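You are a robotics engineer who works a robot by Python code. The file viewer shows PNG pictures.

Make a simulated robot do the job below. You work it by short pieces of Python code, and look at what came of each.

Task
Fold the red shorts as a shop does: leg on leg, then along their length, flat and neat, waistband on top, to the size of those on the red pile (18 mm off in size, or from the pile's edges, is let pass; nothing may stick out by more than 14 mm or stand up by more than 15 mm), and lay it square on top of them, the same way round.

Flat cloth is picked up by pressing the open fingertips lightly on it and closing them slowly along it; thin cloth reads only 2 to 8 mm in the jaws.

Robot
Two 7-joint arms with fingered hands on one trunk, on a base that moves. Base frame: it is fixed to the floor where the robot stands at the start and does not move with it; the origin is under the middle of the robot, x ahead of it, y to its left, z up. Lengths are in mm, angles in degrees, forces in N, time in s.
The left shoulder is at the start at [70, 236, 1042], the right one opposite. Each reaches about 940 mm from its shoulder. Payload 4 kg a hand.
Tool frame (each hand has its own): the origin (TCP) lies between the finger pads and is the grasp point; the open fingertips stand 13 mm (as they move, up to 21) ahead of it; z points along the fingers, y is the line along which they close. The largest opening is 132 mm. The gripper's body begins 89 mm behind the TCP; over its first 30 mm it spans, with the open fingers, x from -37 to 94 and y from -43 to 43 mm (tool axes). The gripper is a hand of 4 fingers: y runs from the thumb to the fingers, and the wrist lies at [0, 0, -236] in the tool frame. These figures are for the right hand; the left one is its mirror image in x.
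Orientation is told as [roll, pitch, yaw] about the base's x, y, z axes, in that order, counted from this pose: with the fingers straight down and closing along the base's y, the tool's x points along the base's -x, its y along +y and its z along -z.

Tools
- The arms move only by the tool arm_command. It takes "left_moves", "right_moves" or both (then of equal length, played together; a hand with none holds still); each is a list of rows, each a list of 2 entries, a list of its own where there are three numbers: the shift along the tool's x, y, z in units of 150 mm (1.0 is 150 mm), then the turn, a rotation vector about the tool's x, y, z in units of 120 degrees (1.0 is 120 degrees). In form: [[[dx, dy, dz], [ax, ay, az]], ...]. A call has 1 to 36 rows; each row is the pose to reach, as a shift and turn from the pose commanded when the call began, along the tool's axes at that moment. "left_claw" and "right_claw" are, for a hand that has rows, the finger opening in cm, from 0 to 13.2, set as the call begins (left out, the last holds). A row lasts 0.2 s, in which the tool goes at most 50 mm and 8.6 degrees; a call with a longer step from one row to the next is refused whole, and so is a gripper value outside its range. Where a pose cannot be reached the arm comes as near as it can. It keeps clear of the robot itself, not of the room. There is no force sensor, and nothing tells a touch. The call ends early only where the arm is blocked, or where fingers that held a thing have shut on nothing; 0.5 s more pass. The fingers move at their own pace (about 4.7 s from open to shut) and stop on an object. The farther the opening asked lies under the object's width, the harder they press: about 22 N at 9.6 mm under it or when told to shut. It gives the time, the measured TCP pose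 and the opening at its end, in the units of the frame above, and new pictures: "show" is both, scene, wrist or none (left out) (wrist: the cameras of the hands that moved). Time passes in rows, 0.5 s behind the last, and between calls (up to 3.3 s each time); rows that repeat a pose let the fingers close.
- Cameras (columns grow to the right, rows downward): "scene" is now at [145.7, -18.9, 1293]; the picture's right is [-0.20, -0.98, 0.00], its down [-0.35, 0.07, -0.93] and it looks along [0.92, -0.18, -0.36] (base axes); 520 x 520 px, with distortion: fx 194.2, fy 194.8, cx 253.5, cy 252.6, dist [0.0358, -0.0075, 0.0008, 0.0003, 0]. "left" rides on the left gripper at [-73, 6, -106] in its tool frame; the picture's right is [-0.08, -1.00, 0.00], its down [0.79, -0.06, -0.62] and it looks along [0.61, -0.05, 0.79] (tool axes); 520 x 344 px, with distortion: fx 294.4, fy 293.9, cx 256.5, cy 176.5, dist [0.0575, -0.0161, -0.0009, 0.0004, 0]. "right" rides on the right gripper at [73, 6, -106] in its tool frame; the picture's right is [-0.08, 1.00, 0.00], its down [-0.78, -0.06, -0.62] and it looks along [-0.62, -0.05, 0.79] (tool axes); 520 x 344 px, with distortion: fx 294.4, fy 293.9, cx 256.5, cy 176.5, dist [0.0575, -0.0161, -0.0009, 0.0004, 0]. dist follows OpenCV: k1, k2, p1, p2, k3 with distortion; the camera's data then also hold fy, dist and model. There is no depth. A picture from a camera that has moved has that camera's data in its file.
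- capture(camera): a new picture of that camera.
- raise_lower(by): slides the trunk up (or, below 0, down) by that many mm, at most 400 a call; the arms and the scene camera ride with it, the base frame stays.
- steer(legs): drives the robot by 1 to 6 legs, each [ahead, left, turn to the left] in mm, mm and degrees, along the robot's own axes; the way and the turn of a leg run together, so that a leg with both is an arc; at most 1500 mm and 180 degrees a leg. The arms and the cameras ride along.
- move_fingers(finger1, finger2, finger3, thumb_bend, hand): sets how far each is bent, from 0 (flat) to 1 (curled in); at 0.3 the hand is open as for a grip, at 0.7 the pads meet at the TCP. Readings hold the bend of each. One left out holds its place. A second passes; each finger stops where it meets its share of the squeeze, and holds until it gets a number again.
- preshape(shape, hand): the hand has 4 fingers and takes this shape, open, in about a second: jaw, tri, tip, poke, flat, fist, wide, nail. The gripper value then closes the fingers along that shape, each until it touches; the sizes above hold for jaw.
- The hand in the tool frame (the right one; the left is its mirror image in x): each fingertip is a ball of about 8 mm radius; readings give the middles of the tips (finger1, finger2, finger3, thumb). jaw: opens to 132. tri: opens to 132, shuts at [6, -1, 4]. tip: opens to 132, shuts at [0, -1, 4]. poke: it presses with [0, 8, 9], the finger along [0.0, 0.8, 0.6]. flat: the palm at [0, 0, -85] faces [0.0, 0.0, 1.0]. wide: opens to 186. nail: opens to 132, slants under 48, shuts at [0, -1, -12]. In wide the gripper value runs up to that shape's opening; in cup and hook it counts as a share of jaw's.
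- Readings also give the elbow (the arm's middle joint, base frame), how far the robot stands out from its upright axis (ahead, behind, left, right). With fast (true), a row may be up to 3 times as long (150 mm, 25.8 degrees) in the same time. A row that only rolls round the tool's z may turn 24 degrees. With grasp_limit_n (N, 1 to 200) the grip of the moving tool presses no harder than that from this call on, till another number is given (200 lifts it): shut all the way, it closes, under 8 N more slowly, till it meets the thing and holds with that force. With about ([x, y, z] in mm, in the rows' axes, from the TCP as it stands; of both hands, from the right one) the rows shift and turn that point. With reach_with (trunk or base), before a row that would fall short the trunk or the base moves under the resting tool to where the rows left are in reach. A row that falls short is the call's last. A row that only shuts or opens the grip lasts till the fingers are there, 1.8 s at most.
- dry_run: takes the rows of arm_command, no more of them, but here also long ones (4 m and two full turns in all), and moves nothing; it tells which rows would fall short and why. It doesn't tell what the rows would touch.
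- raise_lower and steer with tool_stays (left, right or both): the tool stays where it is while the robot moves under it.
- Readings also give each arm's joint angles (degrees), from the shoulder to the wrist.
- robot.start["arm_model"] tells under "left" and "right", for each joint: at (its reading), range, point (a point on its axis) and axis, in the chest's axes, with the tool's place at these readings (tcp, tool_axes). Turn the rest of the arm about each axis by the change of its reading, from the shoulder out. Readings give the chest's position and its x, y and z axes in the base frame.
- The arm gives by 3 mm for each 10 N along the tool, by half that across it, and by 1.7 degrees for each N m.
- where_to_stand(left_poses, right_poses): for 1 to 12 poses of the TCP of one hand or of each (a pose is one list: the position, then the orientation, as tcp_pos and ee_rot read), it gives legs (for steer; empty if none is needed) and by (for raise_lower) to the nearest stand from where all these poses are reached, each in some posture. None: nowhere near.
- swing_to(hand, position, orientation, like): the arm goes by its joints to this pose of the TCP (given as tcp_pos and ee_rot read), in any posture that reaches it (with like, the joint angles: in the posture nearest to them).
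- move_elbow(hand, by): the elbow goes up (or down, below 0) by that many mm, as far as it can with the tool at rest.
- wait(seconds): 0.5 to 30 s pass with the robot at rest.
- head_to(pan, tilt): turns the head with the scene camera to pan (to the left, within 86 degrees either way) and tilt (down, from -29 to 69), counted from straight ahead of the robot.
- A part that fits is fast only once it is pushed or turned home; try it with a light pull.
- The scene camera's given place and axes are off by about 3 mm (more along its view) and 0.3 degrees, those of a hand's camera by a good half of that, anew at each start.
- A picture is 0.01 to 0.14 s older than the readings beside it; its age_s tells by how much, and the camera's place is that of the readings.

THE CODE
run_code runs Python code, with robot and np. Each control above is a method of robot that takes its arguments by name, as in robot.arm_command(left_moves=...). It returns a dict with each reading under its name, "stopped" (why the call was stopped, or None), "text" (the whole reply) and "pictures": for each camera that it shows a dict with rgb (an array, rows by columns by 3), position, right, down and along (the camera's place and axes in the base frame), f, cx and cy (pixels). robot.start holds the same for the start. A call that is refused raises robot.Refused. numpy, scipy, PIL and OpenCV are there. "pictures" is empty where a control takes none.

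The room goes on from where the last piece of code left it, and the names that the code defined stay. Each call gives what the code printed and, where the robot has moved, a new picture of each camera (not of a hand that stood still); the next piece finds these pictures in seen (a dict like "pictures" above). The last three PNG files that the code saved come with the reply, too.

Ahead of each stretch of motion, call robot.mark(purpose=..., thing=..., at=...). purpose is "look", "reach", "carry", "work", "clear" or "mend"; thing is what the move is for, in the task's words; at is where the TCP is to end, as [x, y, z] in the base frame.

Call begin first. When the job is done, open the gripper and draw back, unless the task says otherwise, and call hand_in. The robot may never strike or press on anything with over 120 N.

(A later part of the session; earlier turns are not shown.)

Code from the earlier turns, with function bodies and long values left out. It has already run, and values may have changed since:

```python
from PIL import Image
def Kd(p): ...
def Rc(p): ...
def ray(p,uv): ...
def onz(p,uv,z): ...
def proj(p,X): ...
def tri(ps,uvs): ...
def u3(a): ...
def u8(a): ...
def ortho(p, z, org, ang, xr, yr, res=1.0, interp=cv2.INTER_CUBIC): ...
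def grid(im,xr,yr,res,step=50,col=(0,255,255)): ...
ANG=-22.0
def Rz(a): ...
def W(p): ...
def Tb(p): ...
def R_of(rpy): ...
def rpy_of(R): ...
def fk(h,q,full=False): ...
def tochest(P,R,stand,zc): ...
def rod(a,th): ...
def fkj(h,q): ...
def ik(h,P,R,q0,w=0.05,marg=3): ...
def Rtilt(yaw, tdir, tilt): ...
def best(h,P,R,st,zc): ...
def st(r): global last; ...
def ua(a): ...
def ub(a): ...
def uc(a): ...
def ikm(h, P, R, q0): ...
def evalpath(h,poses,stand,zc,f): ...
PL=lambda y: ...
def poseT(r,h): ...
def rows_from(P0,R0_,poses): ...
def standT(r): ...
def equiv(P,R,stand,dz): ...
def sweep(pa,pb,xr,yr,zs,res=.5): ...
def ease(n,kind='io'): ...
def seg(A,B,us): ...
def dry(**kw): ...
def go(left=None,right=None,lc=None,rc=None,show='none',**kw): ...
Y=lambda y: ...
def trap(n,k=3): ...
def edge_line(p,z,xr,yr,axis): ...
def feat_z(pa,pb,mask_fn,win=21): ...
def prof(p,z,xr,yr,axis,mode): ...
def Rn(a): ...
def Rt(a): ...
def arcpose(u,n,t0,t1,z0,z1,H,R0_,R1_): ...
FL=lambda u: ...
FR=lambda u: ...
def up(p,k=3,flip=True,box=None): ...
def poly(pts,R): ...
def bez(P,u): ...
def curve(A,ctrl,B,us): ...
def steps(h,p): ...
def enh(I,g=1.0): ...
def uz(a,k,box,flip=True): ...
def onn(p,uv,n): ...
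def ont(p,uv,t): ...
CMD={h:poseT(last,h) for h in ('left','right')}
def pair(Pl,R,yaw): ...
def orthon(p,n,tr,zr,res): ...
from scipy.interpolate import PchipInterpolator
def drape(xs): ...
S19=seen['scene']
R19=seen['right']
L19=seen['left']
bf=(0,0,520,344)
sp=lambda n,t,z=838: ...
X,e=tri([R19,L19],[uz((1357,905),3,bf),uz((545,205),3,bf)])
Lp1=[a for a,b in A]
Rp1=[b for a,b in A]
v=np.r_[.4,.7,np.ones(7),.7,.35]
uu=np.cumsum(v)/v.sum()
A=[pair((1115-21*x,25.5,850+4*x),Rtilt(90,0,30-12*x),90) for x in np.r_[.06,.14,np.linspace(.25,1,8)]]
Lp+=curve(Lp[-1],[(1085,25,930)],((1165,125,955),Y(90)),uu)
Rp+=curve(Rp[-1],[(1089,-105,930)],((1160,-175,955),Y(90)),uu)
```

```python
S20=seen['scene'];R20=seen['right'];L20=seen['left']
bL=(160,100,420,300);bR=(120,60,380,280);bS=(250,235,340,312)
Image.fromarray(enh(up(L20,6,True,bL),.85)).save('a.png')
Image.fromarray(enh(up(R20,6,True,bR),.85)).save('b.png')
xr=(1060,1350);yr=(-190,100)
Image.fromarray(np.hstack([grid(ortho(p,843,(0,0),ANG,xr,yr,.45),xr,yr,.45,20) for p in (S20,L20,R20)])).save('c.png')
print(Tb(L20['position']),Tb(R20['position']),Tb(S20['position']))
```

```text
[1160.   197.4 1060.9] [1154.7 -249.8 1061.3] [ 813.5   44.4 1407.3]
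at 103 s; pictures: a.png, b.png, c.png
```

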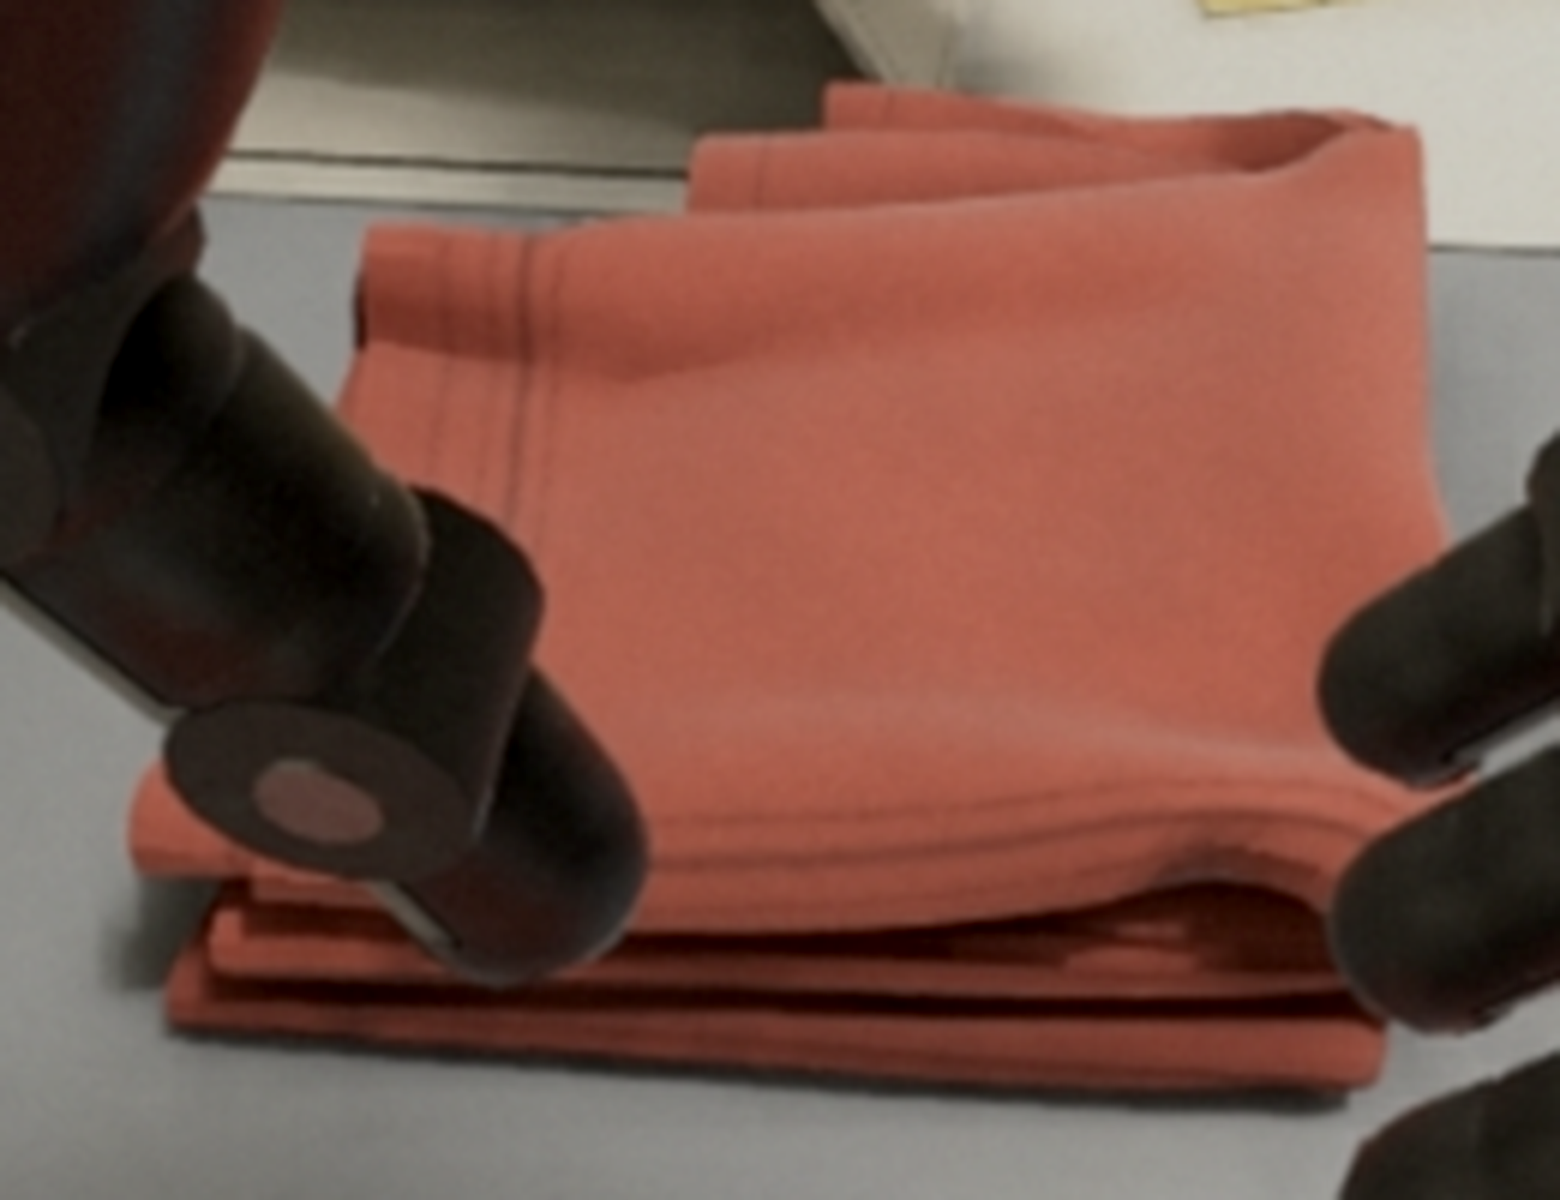

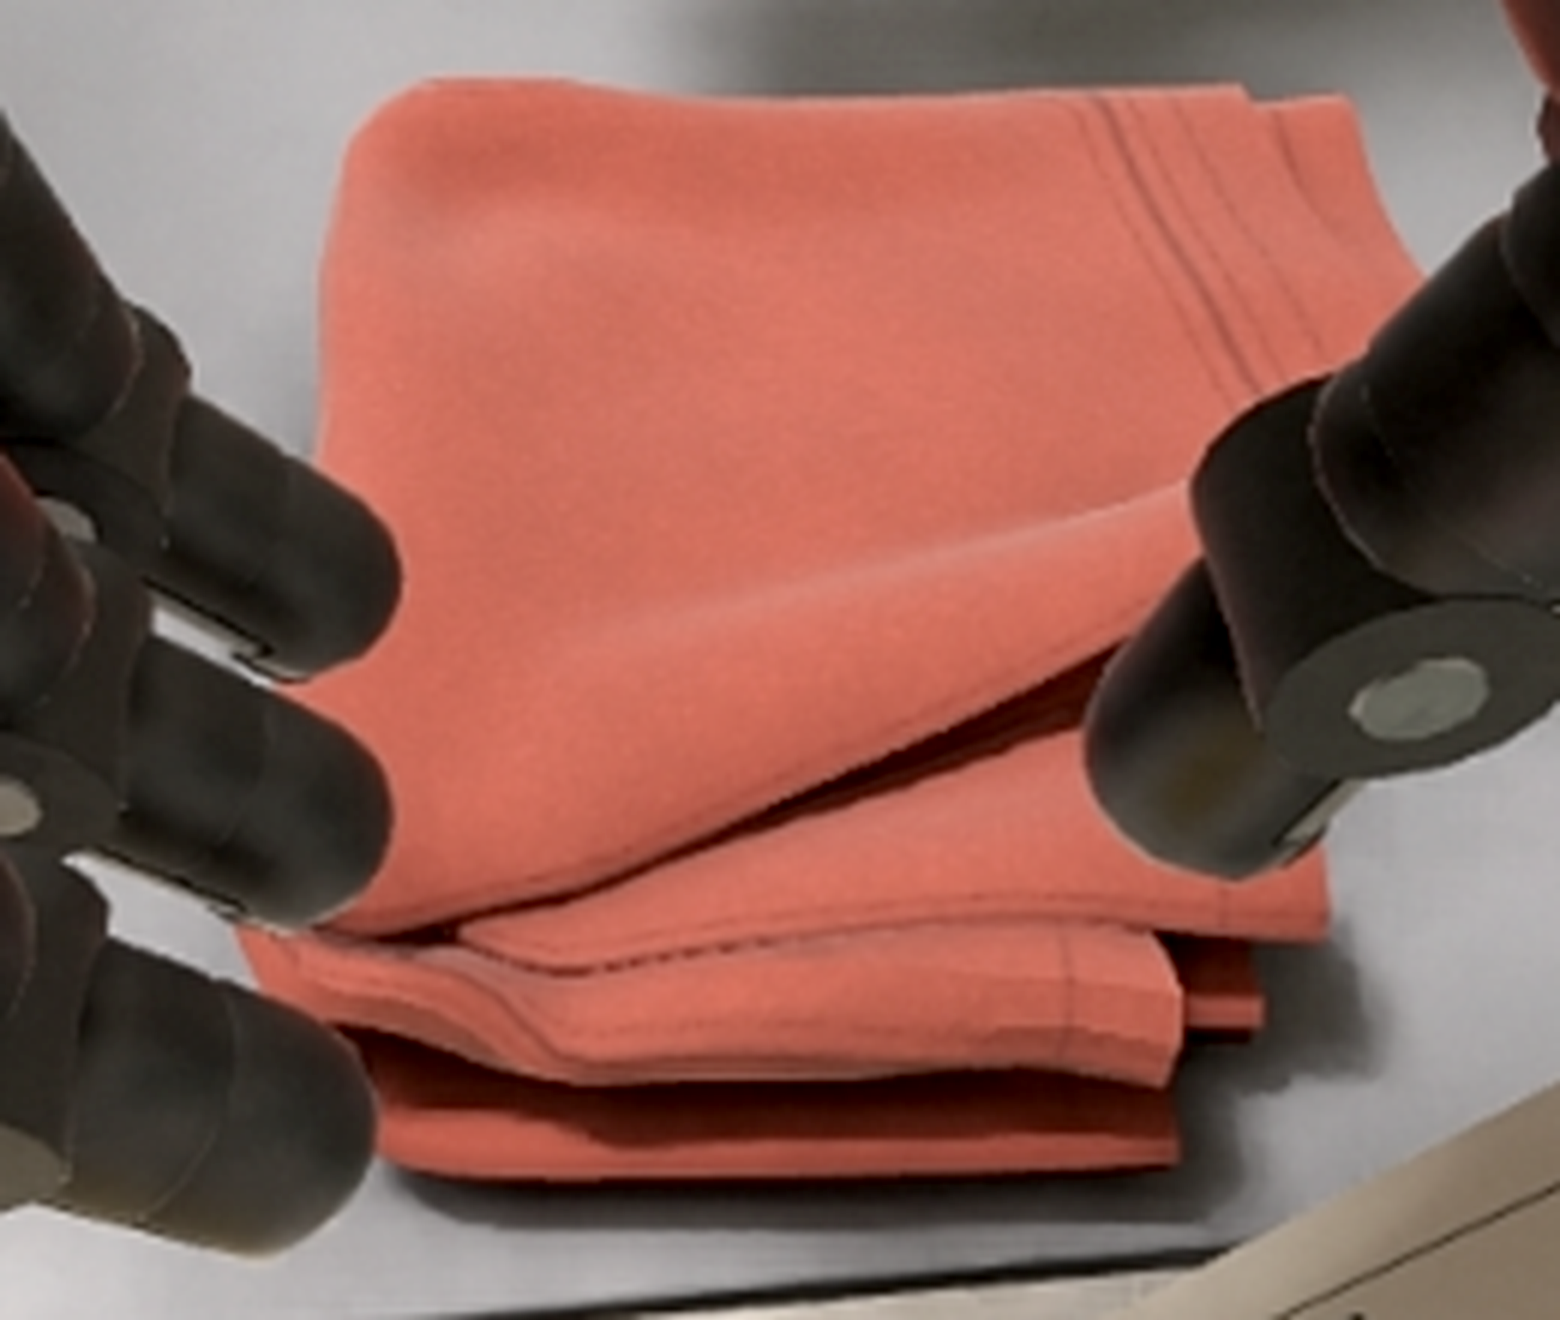

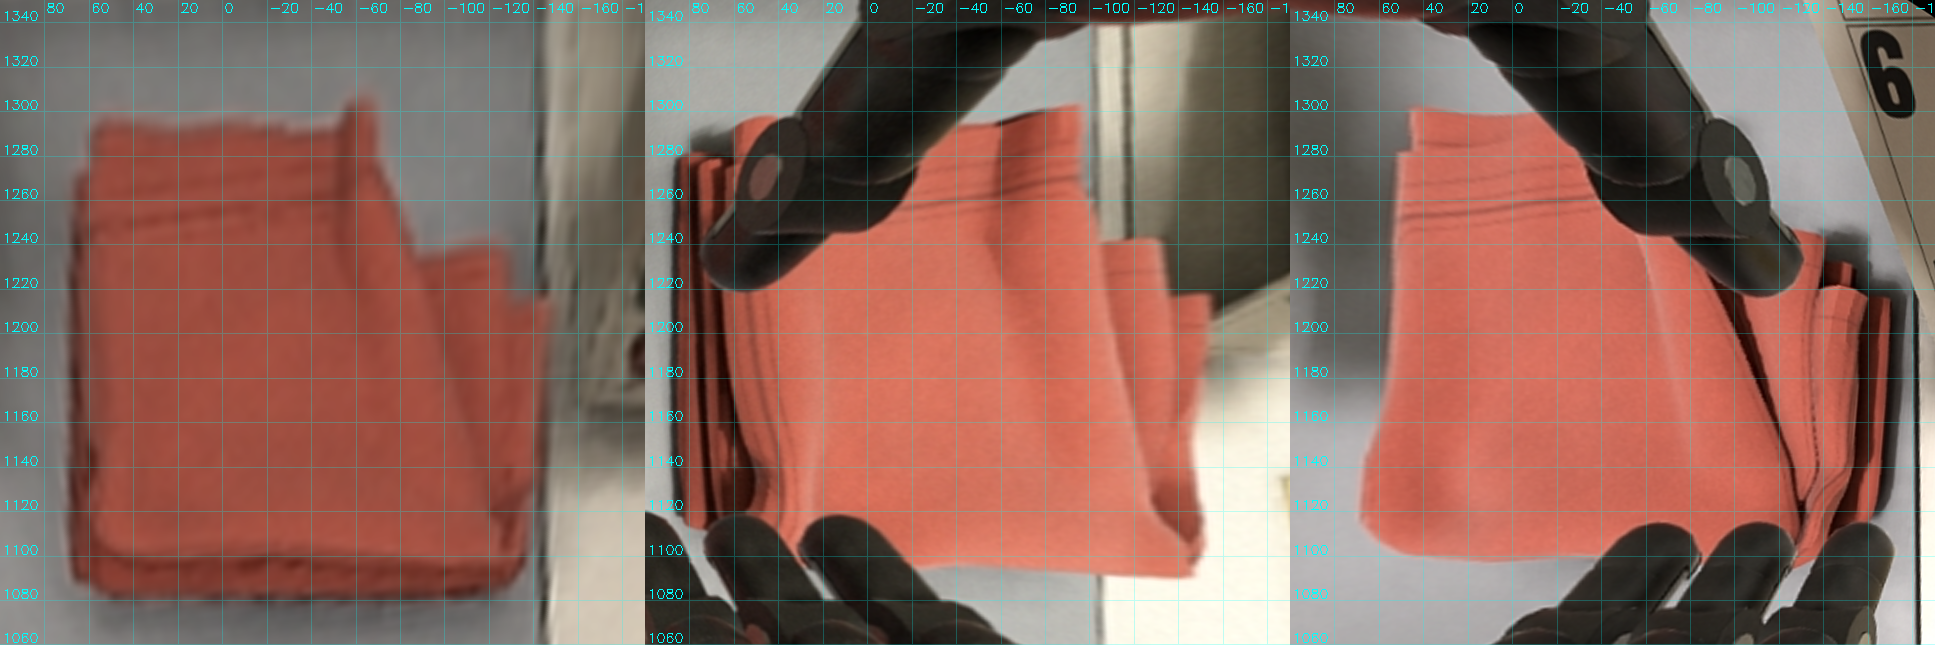

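```python
def shifted(p,dT):
    q=dict(p);q['position']=np.array(p['position'])+W(dT);return q
OR=[-3,9,-1];OS=[4,-2,0]
Rs=shifted(R20,OR);Ss=shifted(S20,OS)
so=lambda p,n,t,z=843:proj(p,W([n,t,z]))[0]
def T3(nm,*a):
    X,e=tri([x[0] for x in a],[x[1] for x in a]);print(nm,Tb(X),e)
T3('waist blade top',(L20,uz((368,232),6,bL)),(Ss,so(S20,1305,-64)))
T3('waist crease',(L20,uz((362,345),6,bL)),(Ss,so(S20,1291,-50)))
T3('band at crease',(L20,uz((524,360),6,bL)),(Ss,so(S20,1260,-50)))
T3('outer hem corner',(L20,uz((826,88),6,bL)),(Rs,uz((1180,995),6,bR)))
T3('outer hem stitch',(L20,uz((890,92),6,bL)),(Rs,uz((1070,975),6,bR)))
T3('inner hem corner',(L20,uz((695,140),6,bL)),(Rs,uz((1325,905),6,bR)))
T3('fold right corner',(L20,uz((1418,128),6,bL)),(Rs,uz((240,935),6,bR)),(Ss,so(S20,1102,-130)))
T3('waist centre end',(L20,uz((140,790),6,bL)),(Rs,uz((1345,97),6,bR)))
# centre-fold crest from the two silhouettes/lines
for n in (1110,1125,1140,1170,1200,1240):
    I=ortho(R20,843,(0,0),ANG,(n-2,n+2),(30,100),.25).astype(float).mean(0);red=I[:,0]/I.sum(1)
    ta=100-np.argmax(red>0.42)*.25
    o=Tb(Rs['position']);print(n,ta,[round(o[2]-(o[2]-1+1-843)*(t-o[1])/(ta+9-o[1]),1) for t in (45,50,55)])
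Image.fromarray(enh(up(S20,16,False,bS),.85)).save('a.png')
```

```text
waist blade top [1287.3  -61.2  867.2] [0.5, 0.5]
waist crease [1289.8  -51.   849.5] [0.2, 0.2]
band at crease [1260.5  -51.3  847.8] [0.3, 0.3]
outer hem corner [1216.3 -141.8  849.2] [0.0, 0.0]
outer hem stitch [1202.3 -138.7  850.9] [0.0, 0.0]
inner hem corner [1241.7 -127.7  844.2] [0.9, 0.9]
fold right corner [1096.3 -126.6  856.9] [2.5, 0.4, 2.4]
waist centre end [1295.4   48.2  846.4] [0.0, 0.0]
1110 63.0 [np.float64(861.8), np.float64(858.3), np.float64(854.8)]
1125 67.75 [np.float64(864.7), np.float64(861.3), np.float64(857.9)]
1140 66.25 [np.float64(863.8), np.float64(860.4), np.float64(856.9)]
1170 57.0 [np.float64(857.9), np.float64(854.3), np.float64(850.8)]
1200 54.25 [np.float64(856.0), np.float64(852.5), np.float64(848.9)]
1240 52.75 [np.float64(855.0), np.float64(851.4), np.float64(847.8)]
at 103 s; pictures: a.png
```

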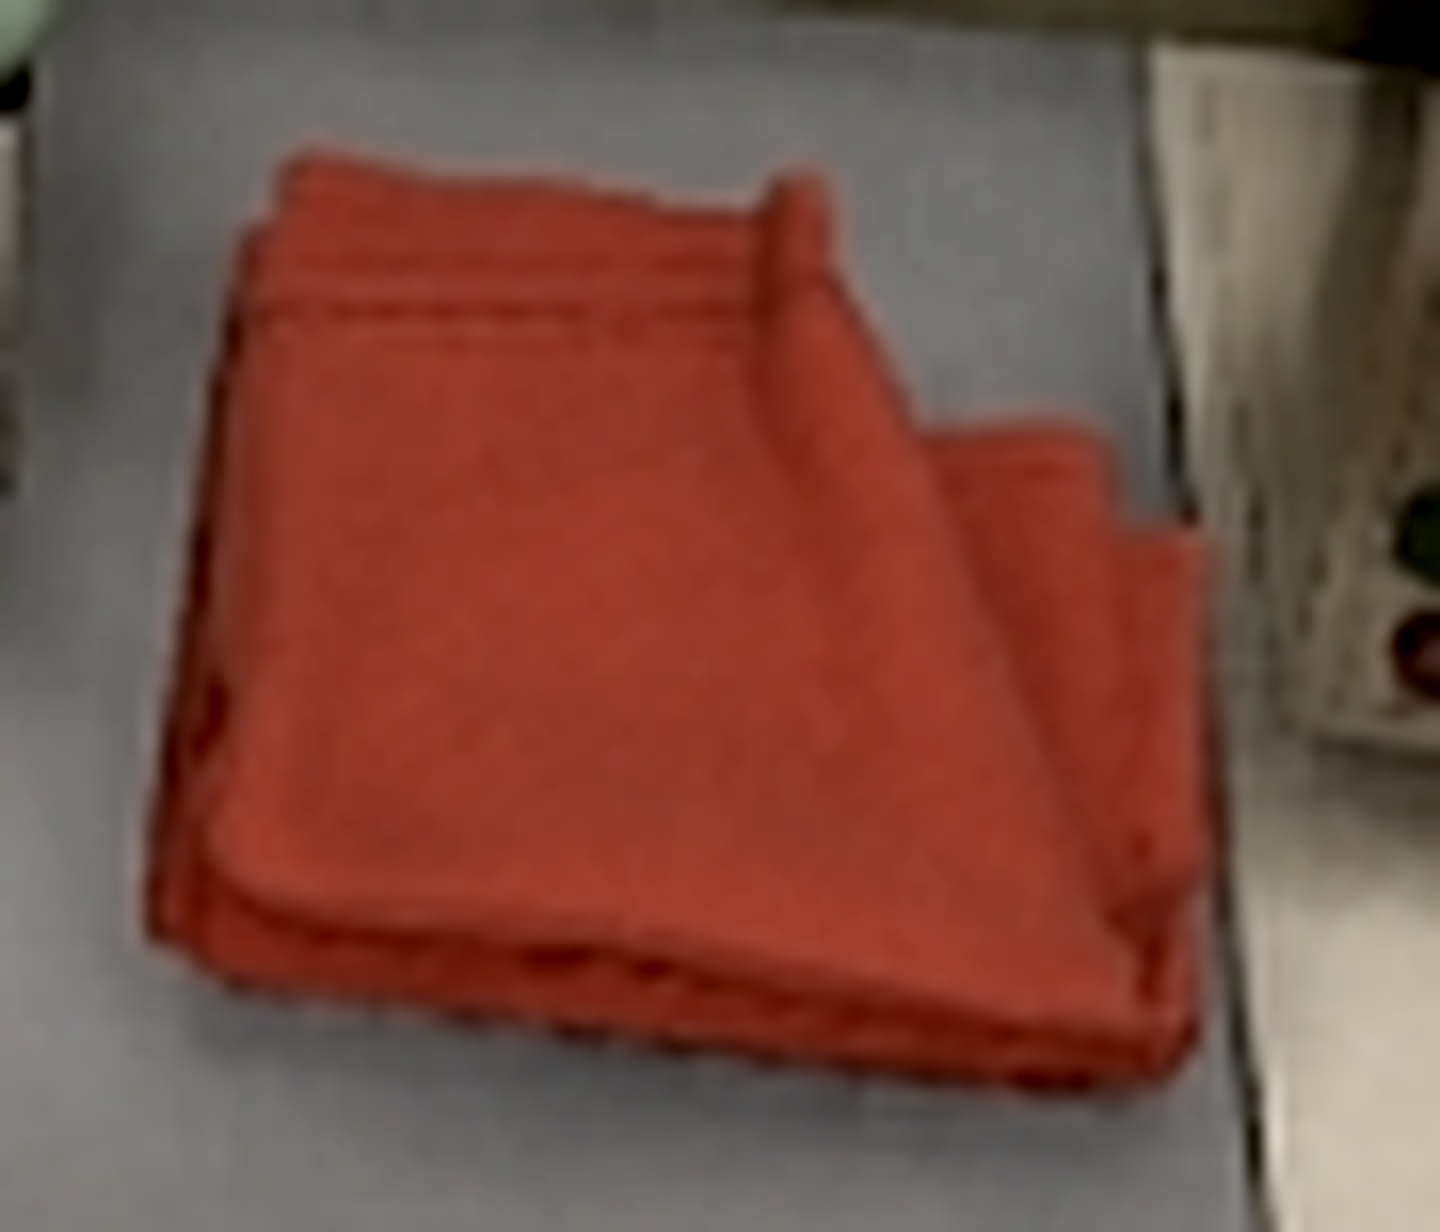

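```python
RL=Rn(0.5)@Y(180);RR=Rt(5)@Y(90)
u=trap(14,3)
Lp=curve(CMD['left'],[(1128,88,930)],((1128,86,888),RL),u)
Rp=curve(CMD['right'],[(1235,-70,950)],((1245,-58,892),RR),u)
# keep moving into the press
v=np.r_[.35,.7,np.ones(12),.8,.6,.5,.45,.35,.2];w=np.cumsum(v)/v.sum()
def through(A,pts,R1,w,rot_end):
    P=np.array([A[0],*pts],float);s_=np.r_[0,np.cumsum(np.linalg.norm(np.diff(P,axis=0),axis=1))];s_/=s_[-1]
    g=PchipInterpolator(s_,P);rr=seg(A,(P[-1],R1),np.clip(np.arange(1,len(w)+1)/rot_end,0,1))
    return [(g(min(x,1)),R) for x,(p,R) in zip(w,rr)]
Lp=through(CMD['left'],[(1135,92,925),(1128,86,885),(1128,86,846)],RL,w,12)
Rp=through(CMD['right'],[(1228,-85,935),(1245,-57,890),(1245,-61,870),(1245,-70,845)],RR,w,10)
print(steps('left',Lp),steps('right',Rp));dry(left=Lp,right=Rp)
print([p[0].round().tolist() for p in Lp[10:]]);print([p[0].round().tolist() for p in Rp[10:]])
```

```text
(np.float64(9.6), np.float64(7.5)) (np.float64(15.8), np.float64(0.5))
every row is in reach
left fingertips at the last pose, as now bent (base frame): [[1044.0, -367.0, 841.0], [1065.0, -375.0, 841.0], [1087.0, -384.0, 841.0], [1091.0, -312.0, 843.0]]
right fingertips at the last pose, as now bent (base frame): [[1088.0, -541.0, 842.0], [1096.0, -520.0, 842.0], [1105.0, -498.0, 842.0], [1159.0, -545.0, 838.0]]
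[[1129.0, 87.0, 896.0], [1128.0, 86.0, 887.0], [1128.0, 86.0, 879.0], [1128.0, 86.0, 870.0], [1128.0, 86.0, 864.0], [1128.0, 86.0, 859.0], [1128.0, 86.0, 854.0], [1128.0, 86.0, 851.0], [1128.0, 86.0, 848.0], [1128.0, 86.0, 846.0]]
[[1237.0, -70.0, 921.0], [1242.0, -62.0, 909.0], [1245.0, -58.0, 896.0], [1245.0, -58.0, 883.0], [1245.0, -60.0, 872.0], [1245.0, -63.0, 864.0], [1245.0, -65.0, 858.0], [1245.0, -67.0, 852.0], [1245.0, -69.0, 848.0], [1245.0, -70.0, 845.0]]
at 103 s; pictures: scene
```

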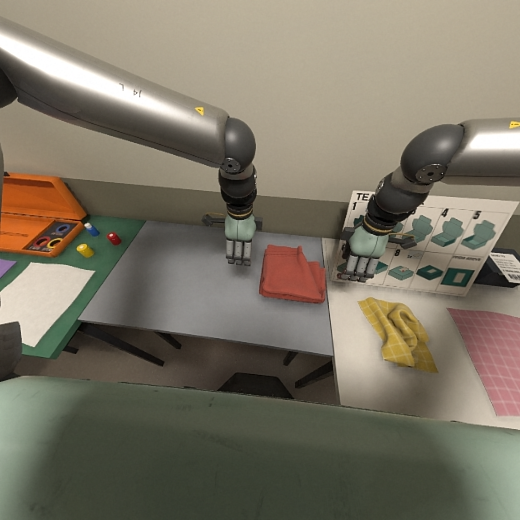

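```python
Rp=through(CMD['right'],[(1228,-85,935),(1245,-58,890),(1245,-62,873),(1245,-69,858),(1245,-70,845)],RR,w,10)
robot.mark(purpose='work',thing='red shorts',at=W([1128,86,846]).tolist())
r=go(left=Lp,right=Rp)
```

```text
t 107.5 stopped None base [648.0, -226.4, -19.1] [685.6  32.8] chest z 1202.4
  left T [1128.1   84.   850.6] rpyT [  0.1   0.1 180. ] open 50.2 q [106, 13, -116, 109, -64, 7, 91]
  right T [1246.   -69.9  852.7] rpyT [ 4.3 -0.5 89.9] open 50.5 q [107, 20, -124, 88, -63, 21, -19]
    left meas-cmd [ 0.1 -2.   4.6] tips [[-23.7, 32.6, 4.5], [0.0, 31.9, 4.6], [22.9, 32.9, 5.5], [-0.1, -35.5, 3.3]]
    right meas-cmd [1.  0.1 7.7] tips [[21.8, 34.3, 4.6], [0.3, 34.5, 5.8], [-23.2, 34.4, 5.5], [0.2, -33.6, 3.3]]
at 108 s; pictures: scene, right, left
```

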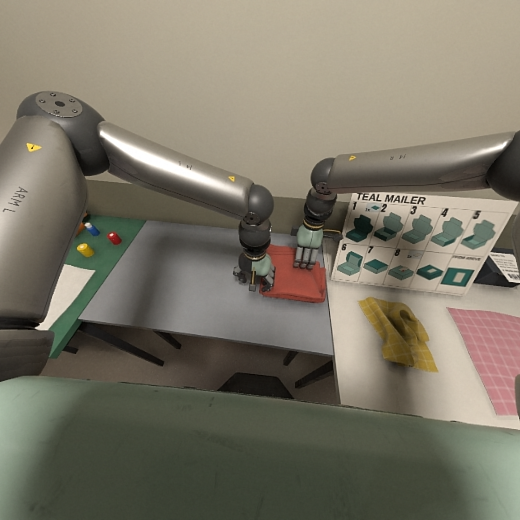

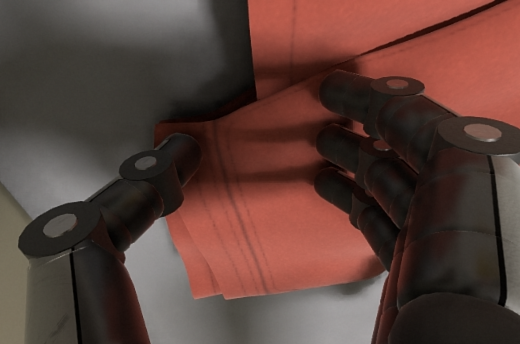

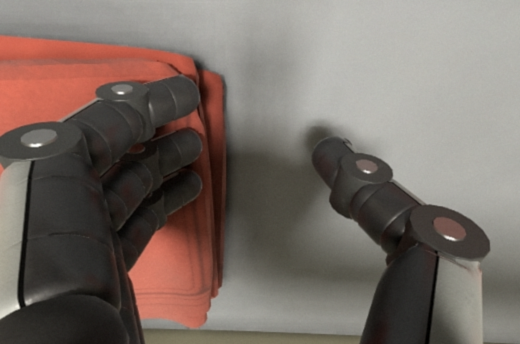

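```python
S21=seen['scene'];R21=seen['right'];L21=seen['left']
def hop(A,B,R1,top,n=14):
    A0=np.array(A[0],float);B=np.array(B,float);h=(top-(A0[2]+B[2])/8)/.75
    us=trap(n,3);rr=seg(A,(B,R1),us);out=[]
    for x,(p,R) in zip(us,rr):
        s_=np.clip((x-.17)/.62,0,1);s_=s_*s_*(3-2*s_)
        z=bez([A0[2:],[h],[h],B[2:]],x)[0]
        out.append((np.r_[A0[:2]+(B[:2]-A0[:2])*s_,z],R))
    return out
Lp=hop(CMD['left'],(1192,87,847),RL,890,16);Rp=hop(CMD['right'],(1139,-109,851),Rt(-0.5)@Y(90),897,16)
print([p[0].round().tolist() for p in Rp]);dry(left=Lp,right=Rp)
robot.mark(purpose='work',thing='red shorts',at=W([1192,87,847]).tolist())
r=go(left=Lp,right=Rp)
```

```text
[[1245.0, -70.0, 850.0], [1245.0, -70.0, 859.0], [1245.0, -70.0, 870.0], [1243.0, -71.0, 880.0], [1235.0, -74.0, 887.0], [1222.0, -79.0, 892.0], [1205.0, -85.0, 896.0], [1187.0, -91.0, 897.0], [1169.0, -98.0, 896.0], [1154.0, -103.0, 894.0], [1143.0, -107.0, 889.0], [1139.0, -109.0, 882.0], [1139.0, -109.0, 874.0], [1139.0, -109.0, 863.0], [1139.0, -109.0, 855.0], [1139.0, -109.0, 851.0]]
every row is in reach
left fingertips at the last pose, as now bent (base frame): [[1104.0, -389.0, 842.0], [1125.0, -398.0, 842.0], [1146.0, -407.0, 842.0], [1151.0, -335.0, 844.0]]
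right fingertips at the last pose, as now bent (base frame): [[974.0, -537.0, 845.0], [983.0, -516.0, 845.0], [991.0, -495.0, 845.0], [1046.0, -541.0, 848.0]]
t 111.4 stopped None base [648.0, -226.4, -19.1] [685.6  32.8] chest z 1203.0
  left T [1192.3   83.7  851. ] rpyT [  0.   -0.1 180. ] open 51.1 q [105, 10, -118, 95, -64, 13, 82]
  right T [1138.3 -109.9  852.2] rpyT [-0.3 -0.3 90.2] open 49.9 q [111, 33, -124, 120, -62, 4, -5]
    left meas-cmd [ 0.3 -3.3  4. ] tips [[-22.9, 32.6, 4.8], [-0.2, 32.7, 4.5], [22.9, 32.9, 5.5], [-0.1, -35.5, 3.3]]
    right meas-cmd [-0.7 -0.9  1.2] tips [[22.3, 32.5, 4.5], [0.1, 32.2, 5.4], [-22.7, 33.0, 5.2], [0.6, -34.5, 4.7]]
at 111 s; pictures: scene, right, left
```

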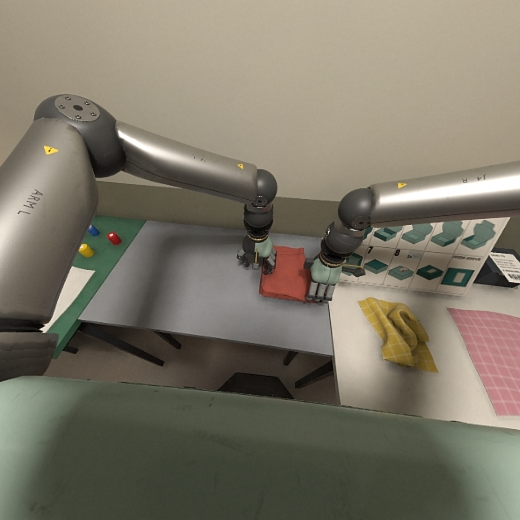

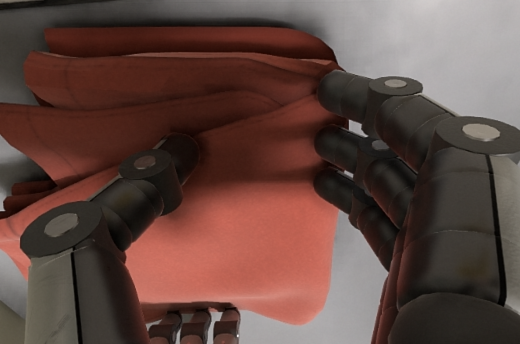

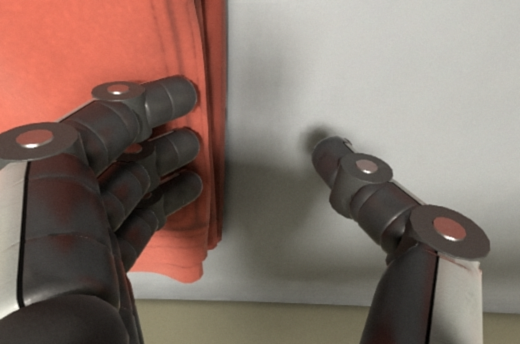

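```python
S22=seen['scene'];R22=seen['right'];L22=seen['left']
Image.fromarray(enh(up(R22,3),.85)).save('a.png')
Image.fromarray(np.vstack([enh(up(L21,3,True,(0,20,520,340)),.85),enh(up(L22,3,True,(0,0,520,300)),.85)])).save('b.png')
Image.fromarray(np.hstack([enh(up(p,10,False,bS),.85) for p in (S21,S22)])).save('c.png')
```

```text
at 111 s; pictures: a.png, b.png, c.png
```

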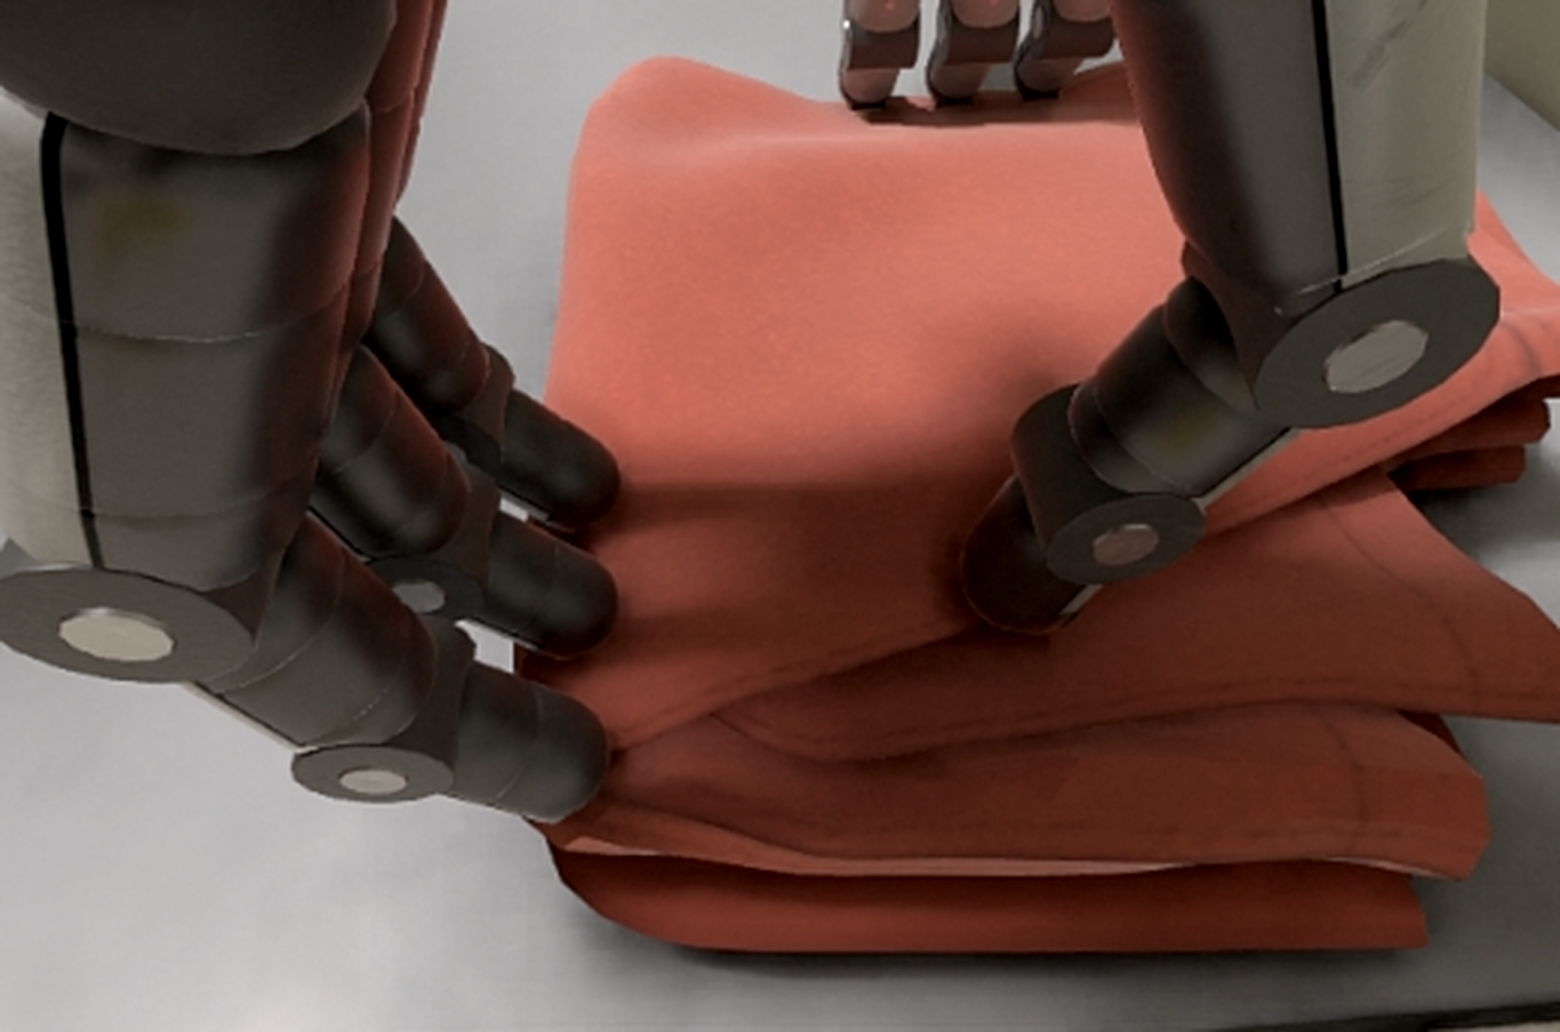

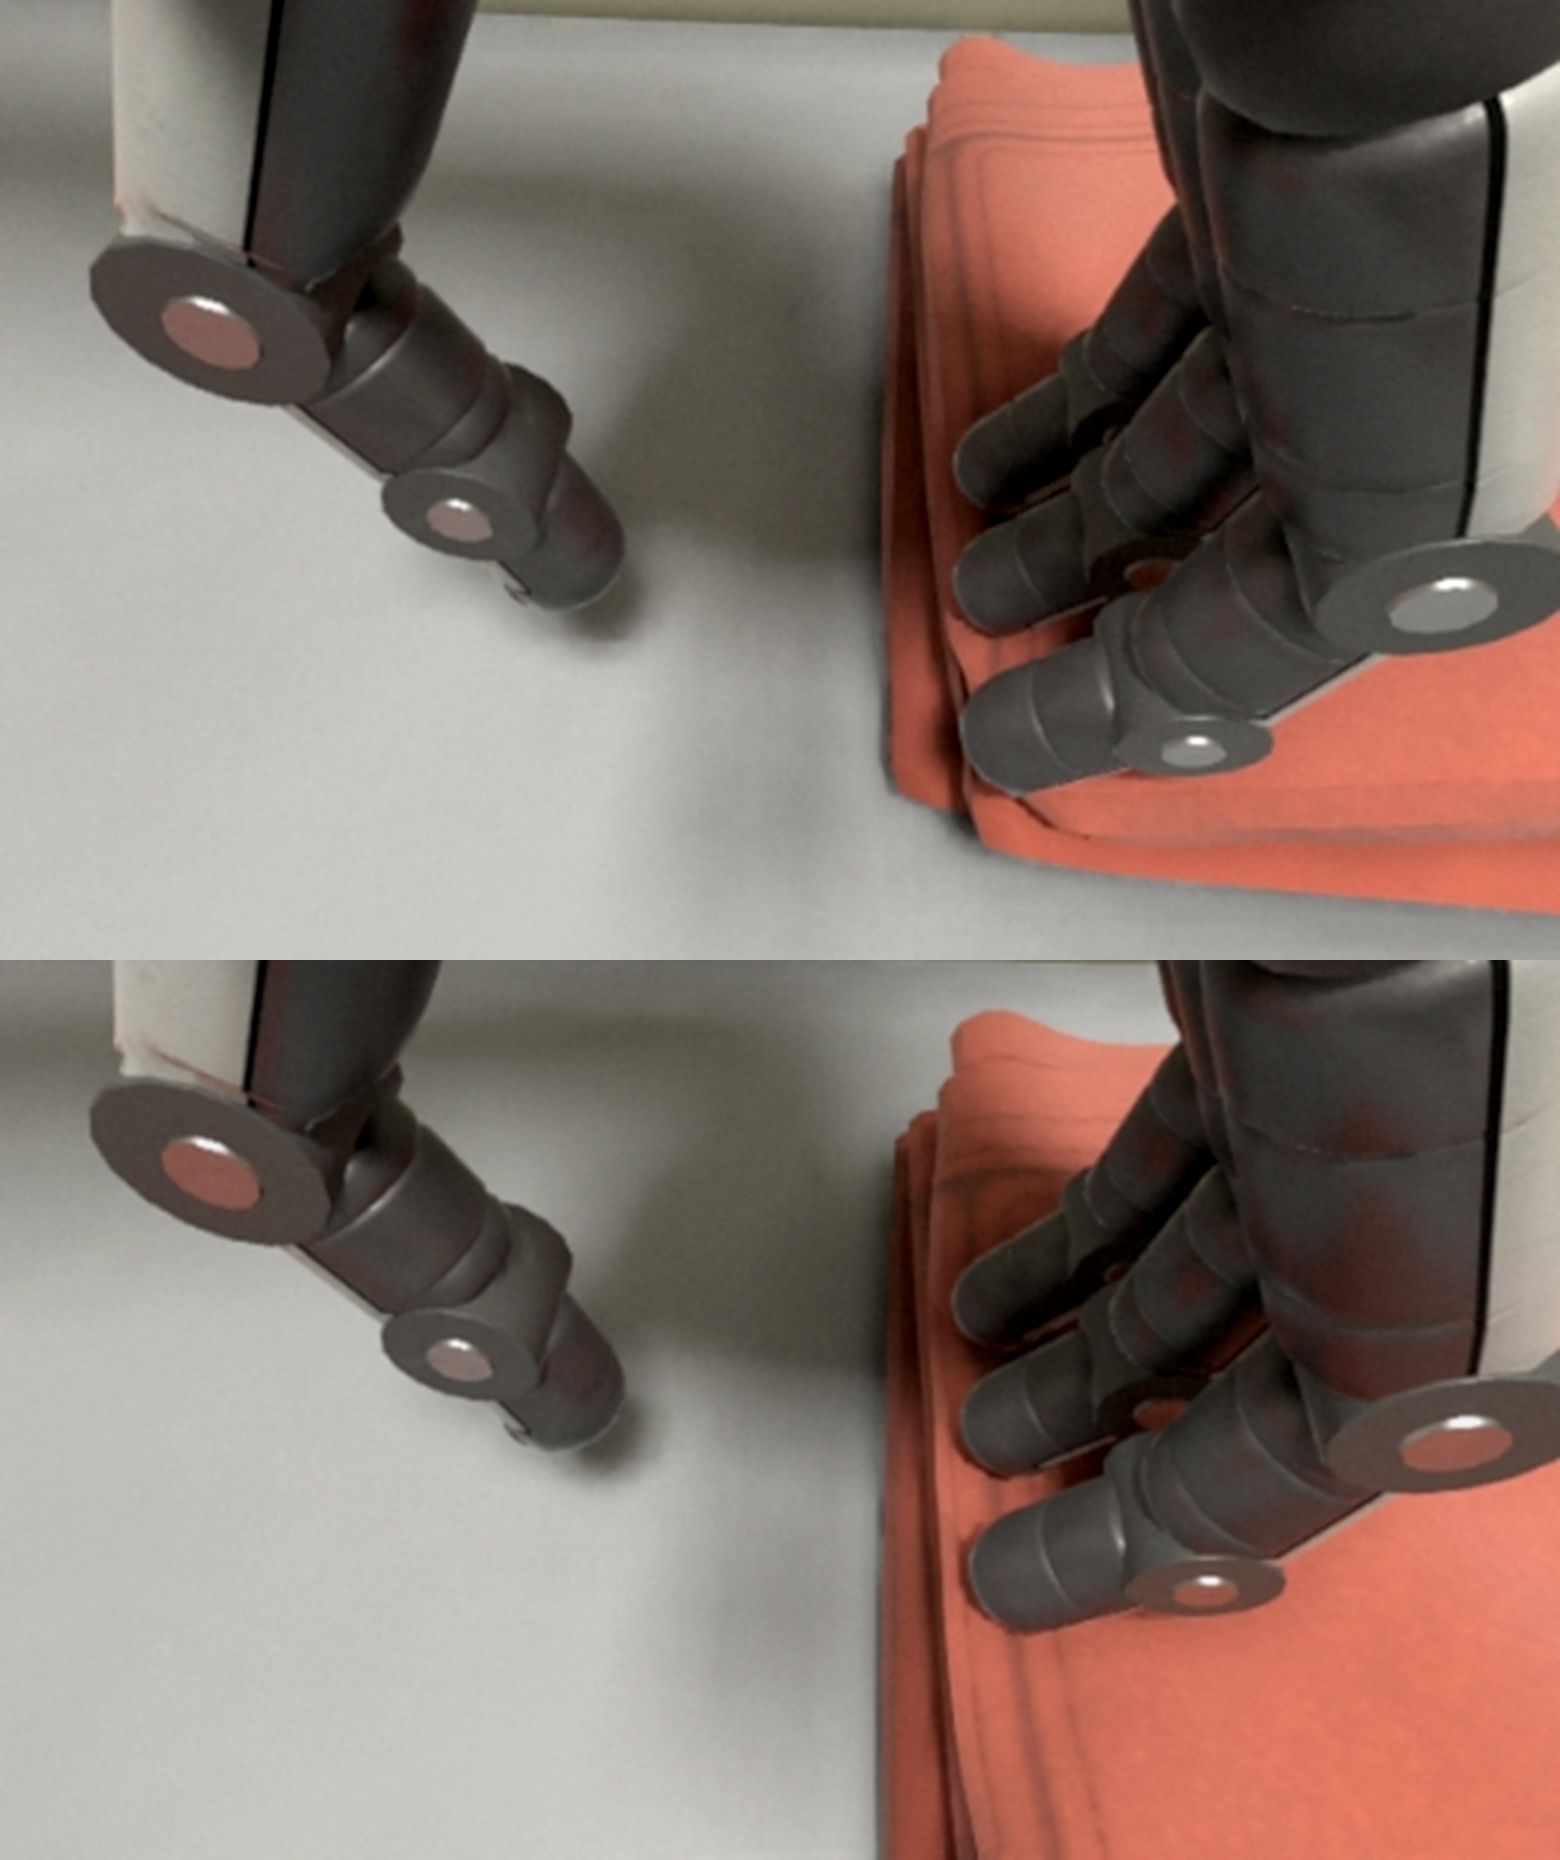

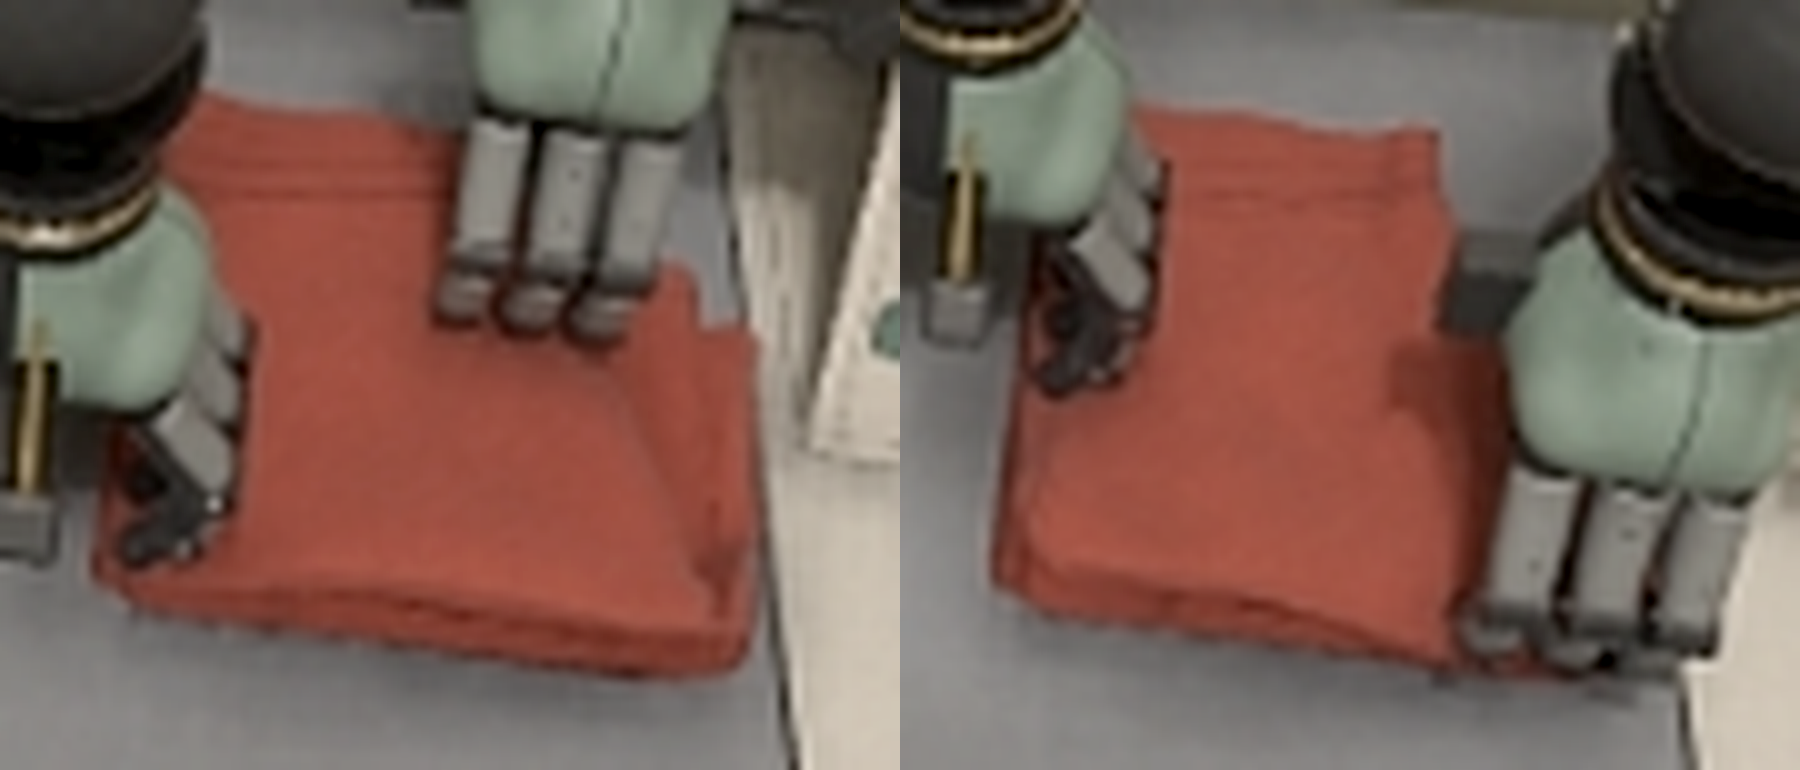

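```python
def sil(p,ns,t0,z=843,off=OR):
    out=[]
    for n in ns:
        I=ortho(p,z,(0,0),ANG,(n-2,n+2),(20,160),.25).astype(float).mean(0);red=I[:,0]/(I.sum(1)+1)
        ta=160-np.argmax(red>0.42)*.25;o=Tb(p['position'])
        k=(t0-off[1]-o[1])/(ta-o[1]);out.append((round(o[0]+(n-o[0])*k+off[0]),round(o[2]+(z-o[2])*k+off[2],1)))
    return out
print('before',sil(R20,range(1100,1290,12),52))
print('now',sil(R22,range(1096,1180,8),52))
print('finger bottoms',ont(shifted(R22,OR),uz([(868,108),(955,103),(1040,98)],3,bf),51))
R22s=shifted(R22,OR);S22s=shifted(S22,OS)
xr=(1060,1350);yr=(-190,100)
Image.fromarray(np.hstack([grid(ortho(p,846,(0,0),ANG,xr,yr,.45),xr,yr,.45,20) for p in (shifted(S20,OS),S22s,R22s)])).save('a.png')
```

```text
before [(1096, np.float64(836.5)), (1112, np.float64(857.1)), (1123, np.float64(859.0)), (1134, np.float64(858.4)), (1145, np.float64(856.3)), (1157, np.float64(853.6)), (1168, np.float64(851.6)), (1180, np.float64(850.8)), (1191, np.float64(850.2)), (1203, np.float64(849.7)), (1215, np.float64(849.6)), (1227, np.float64(849.0)), (1238, np.float64(848.9)), (1250, np.float64(848.9)), (1262, np.float64(848.2)), (1274, np.float64(847.3))]
now [(1106, np.float64(881.5)), (1101, np.float64(843.8)), (1111, np.float64(850.4)), (1118, np.float64(851.7)), (1125, np.float64(850.1)), (1133, np.float64(847.5)), (1141, np.float64(844.8)), (1149, np.float64(841.2)), (1158, np.float64(838.7)), (1163, np.float64(848.4)), (1166, np.float64(860.9))]
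finger bottoms [[1168.8   51.   837.8]
 [1191.9   51.   838.2]
 [1214.5   51.   838.5]]
at 111 s; pictures: a.png
```

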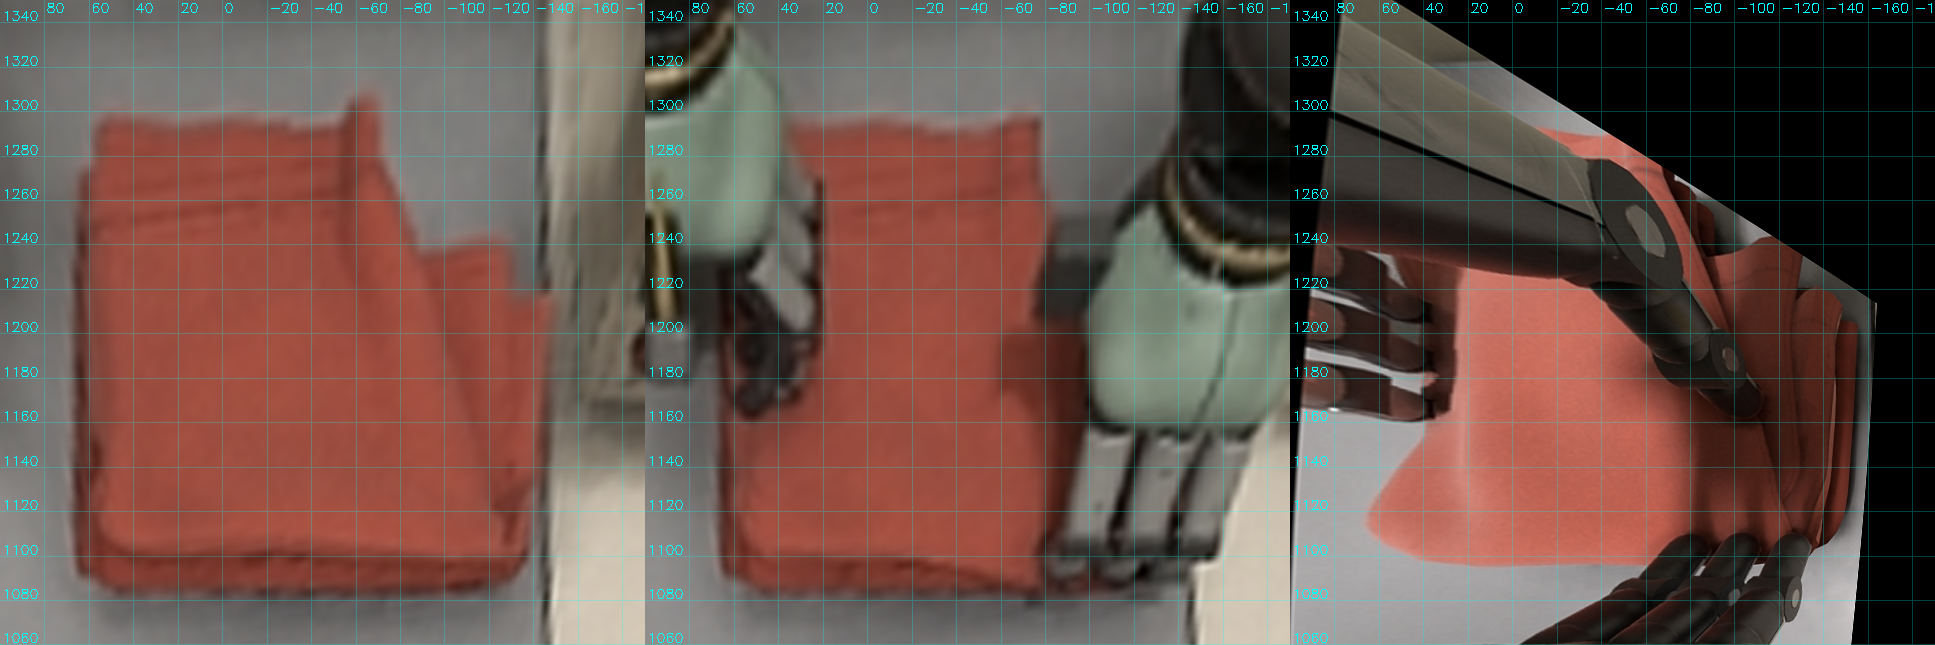

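```python
Rd=(CMD['right'][0]-[0,0,3],CMD['right'][1])
Ld=(CMD['left'][0]-[0,0,.5],CMD['left'][1])
Lp=seg(CMD['left'],Ld,[.6,1,1])+hop(Ld,(1257,88,845),RL,886,15)
Rp=seg(CMD['right'],Rd,[.6,1,1])+hop(Rd,(1140,-26,848),Rt(-1)@Y(90),892,15)
u=np.r_[.3,.6,np.ones(8),.7,.35];u=np.cumsum(u)/u.sum()
Lq=curve(Lp[-1],[(1257,88,915)],((1180,135,955),Y(90)),u);Rq=curve(Rp[-1],[(1140,-26,935)],((1170,-190,955),Y(90)),u)
Lq=[(p,seg(Lp[-1],((0,0,0),Y(90)),[x])[0][1]) for (p,R),x in zip(Lq,np.r_[0,np.linspace(0,1,12)[1:]])]
print(steps('left',Lp+Lq),steps('right',Rp+Rq));dry(left=Lp+Lq,right=Rp+Rq)
```

```text
(np.float64(17.7), np.float64(8.2)) (np.float64(28.9), np.float64(0.1))
every row is in reach
left fingertips at the last pose, as now bent (base frame): [[1122.0, -285.0, 950.0], [1113.0, -307.0, 950.0], [1105.0, -328.0, 950.0], [1177.0, -332.0, 952.0]]
right fingertips at the last pose, as now bent (base frame): [[973.0, -624.0, 949.0], [982.0, -603.0, 949.0], [991.0, -582.0, 949.0], [1045.0, -629.0, 950.0]]
at 111 s; pictures: scene
```

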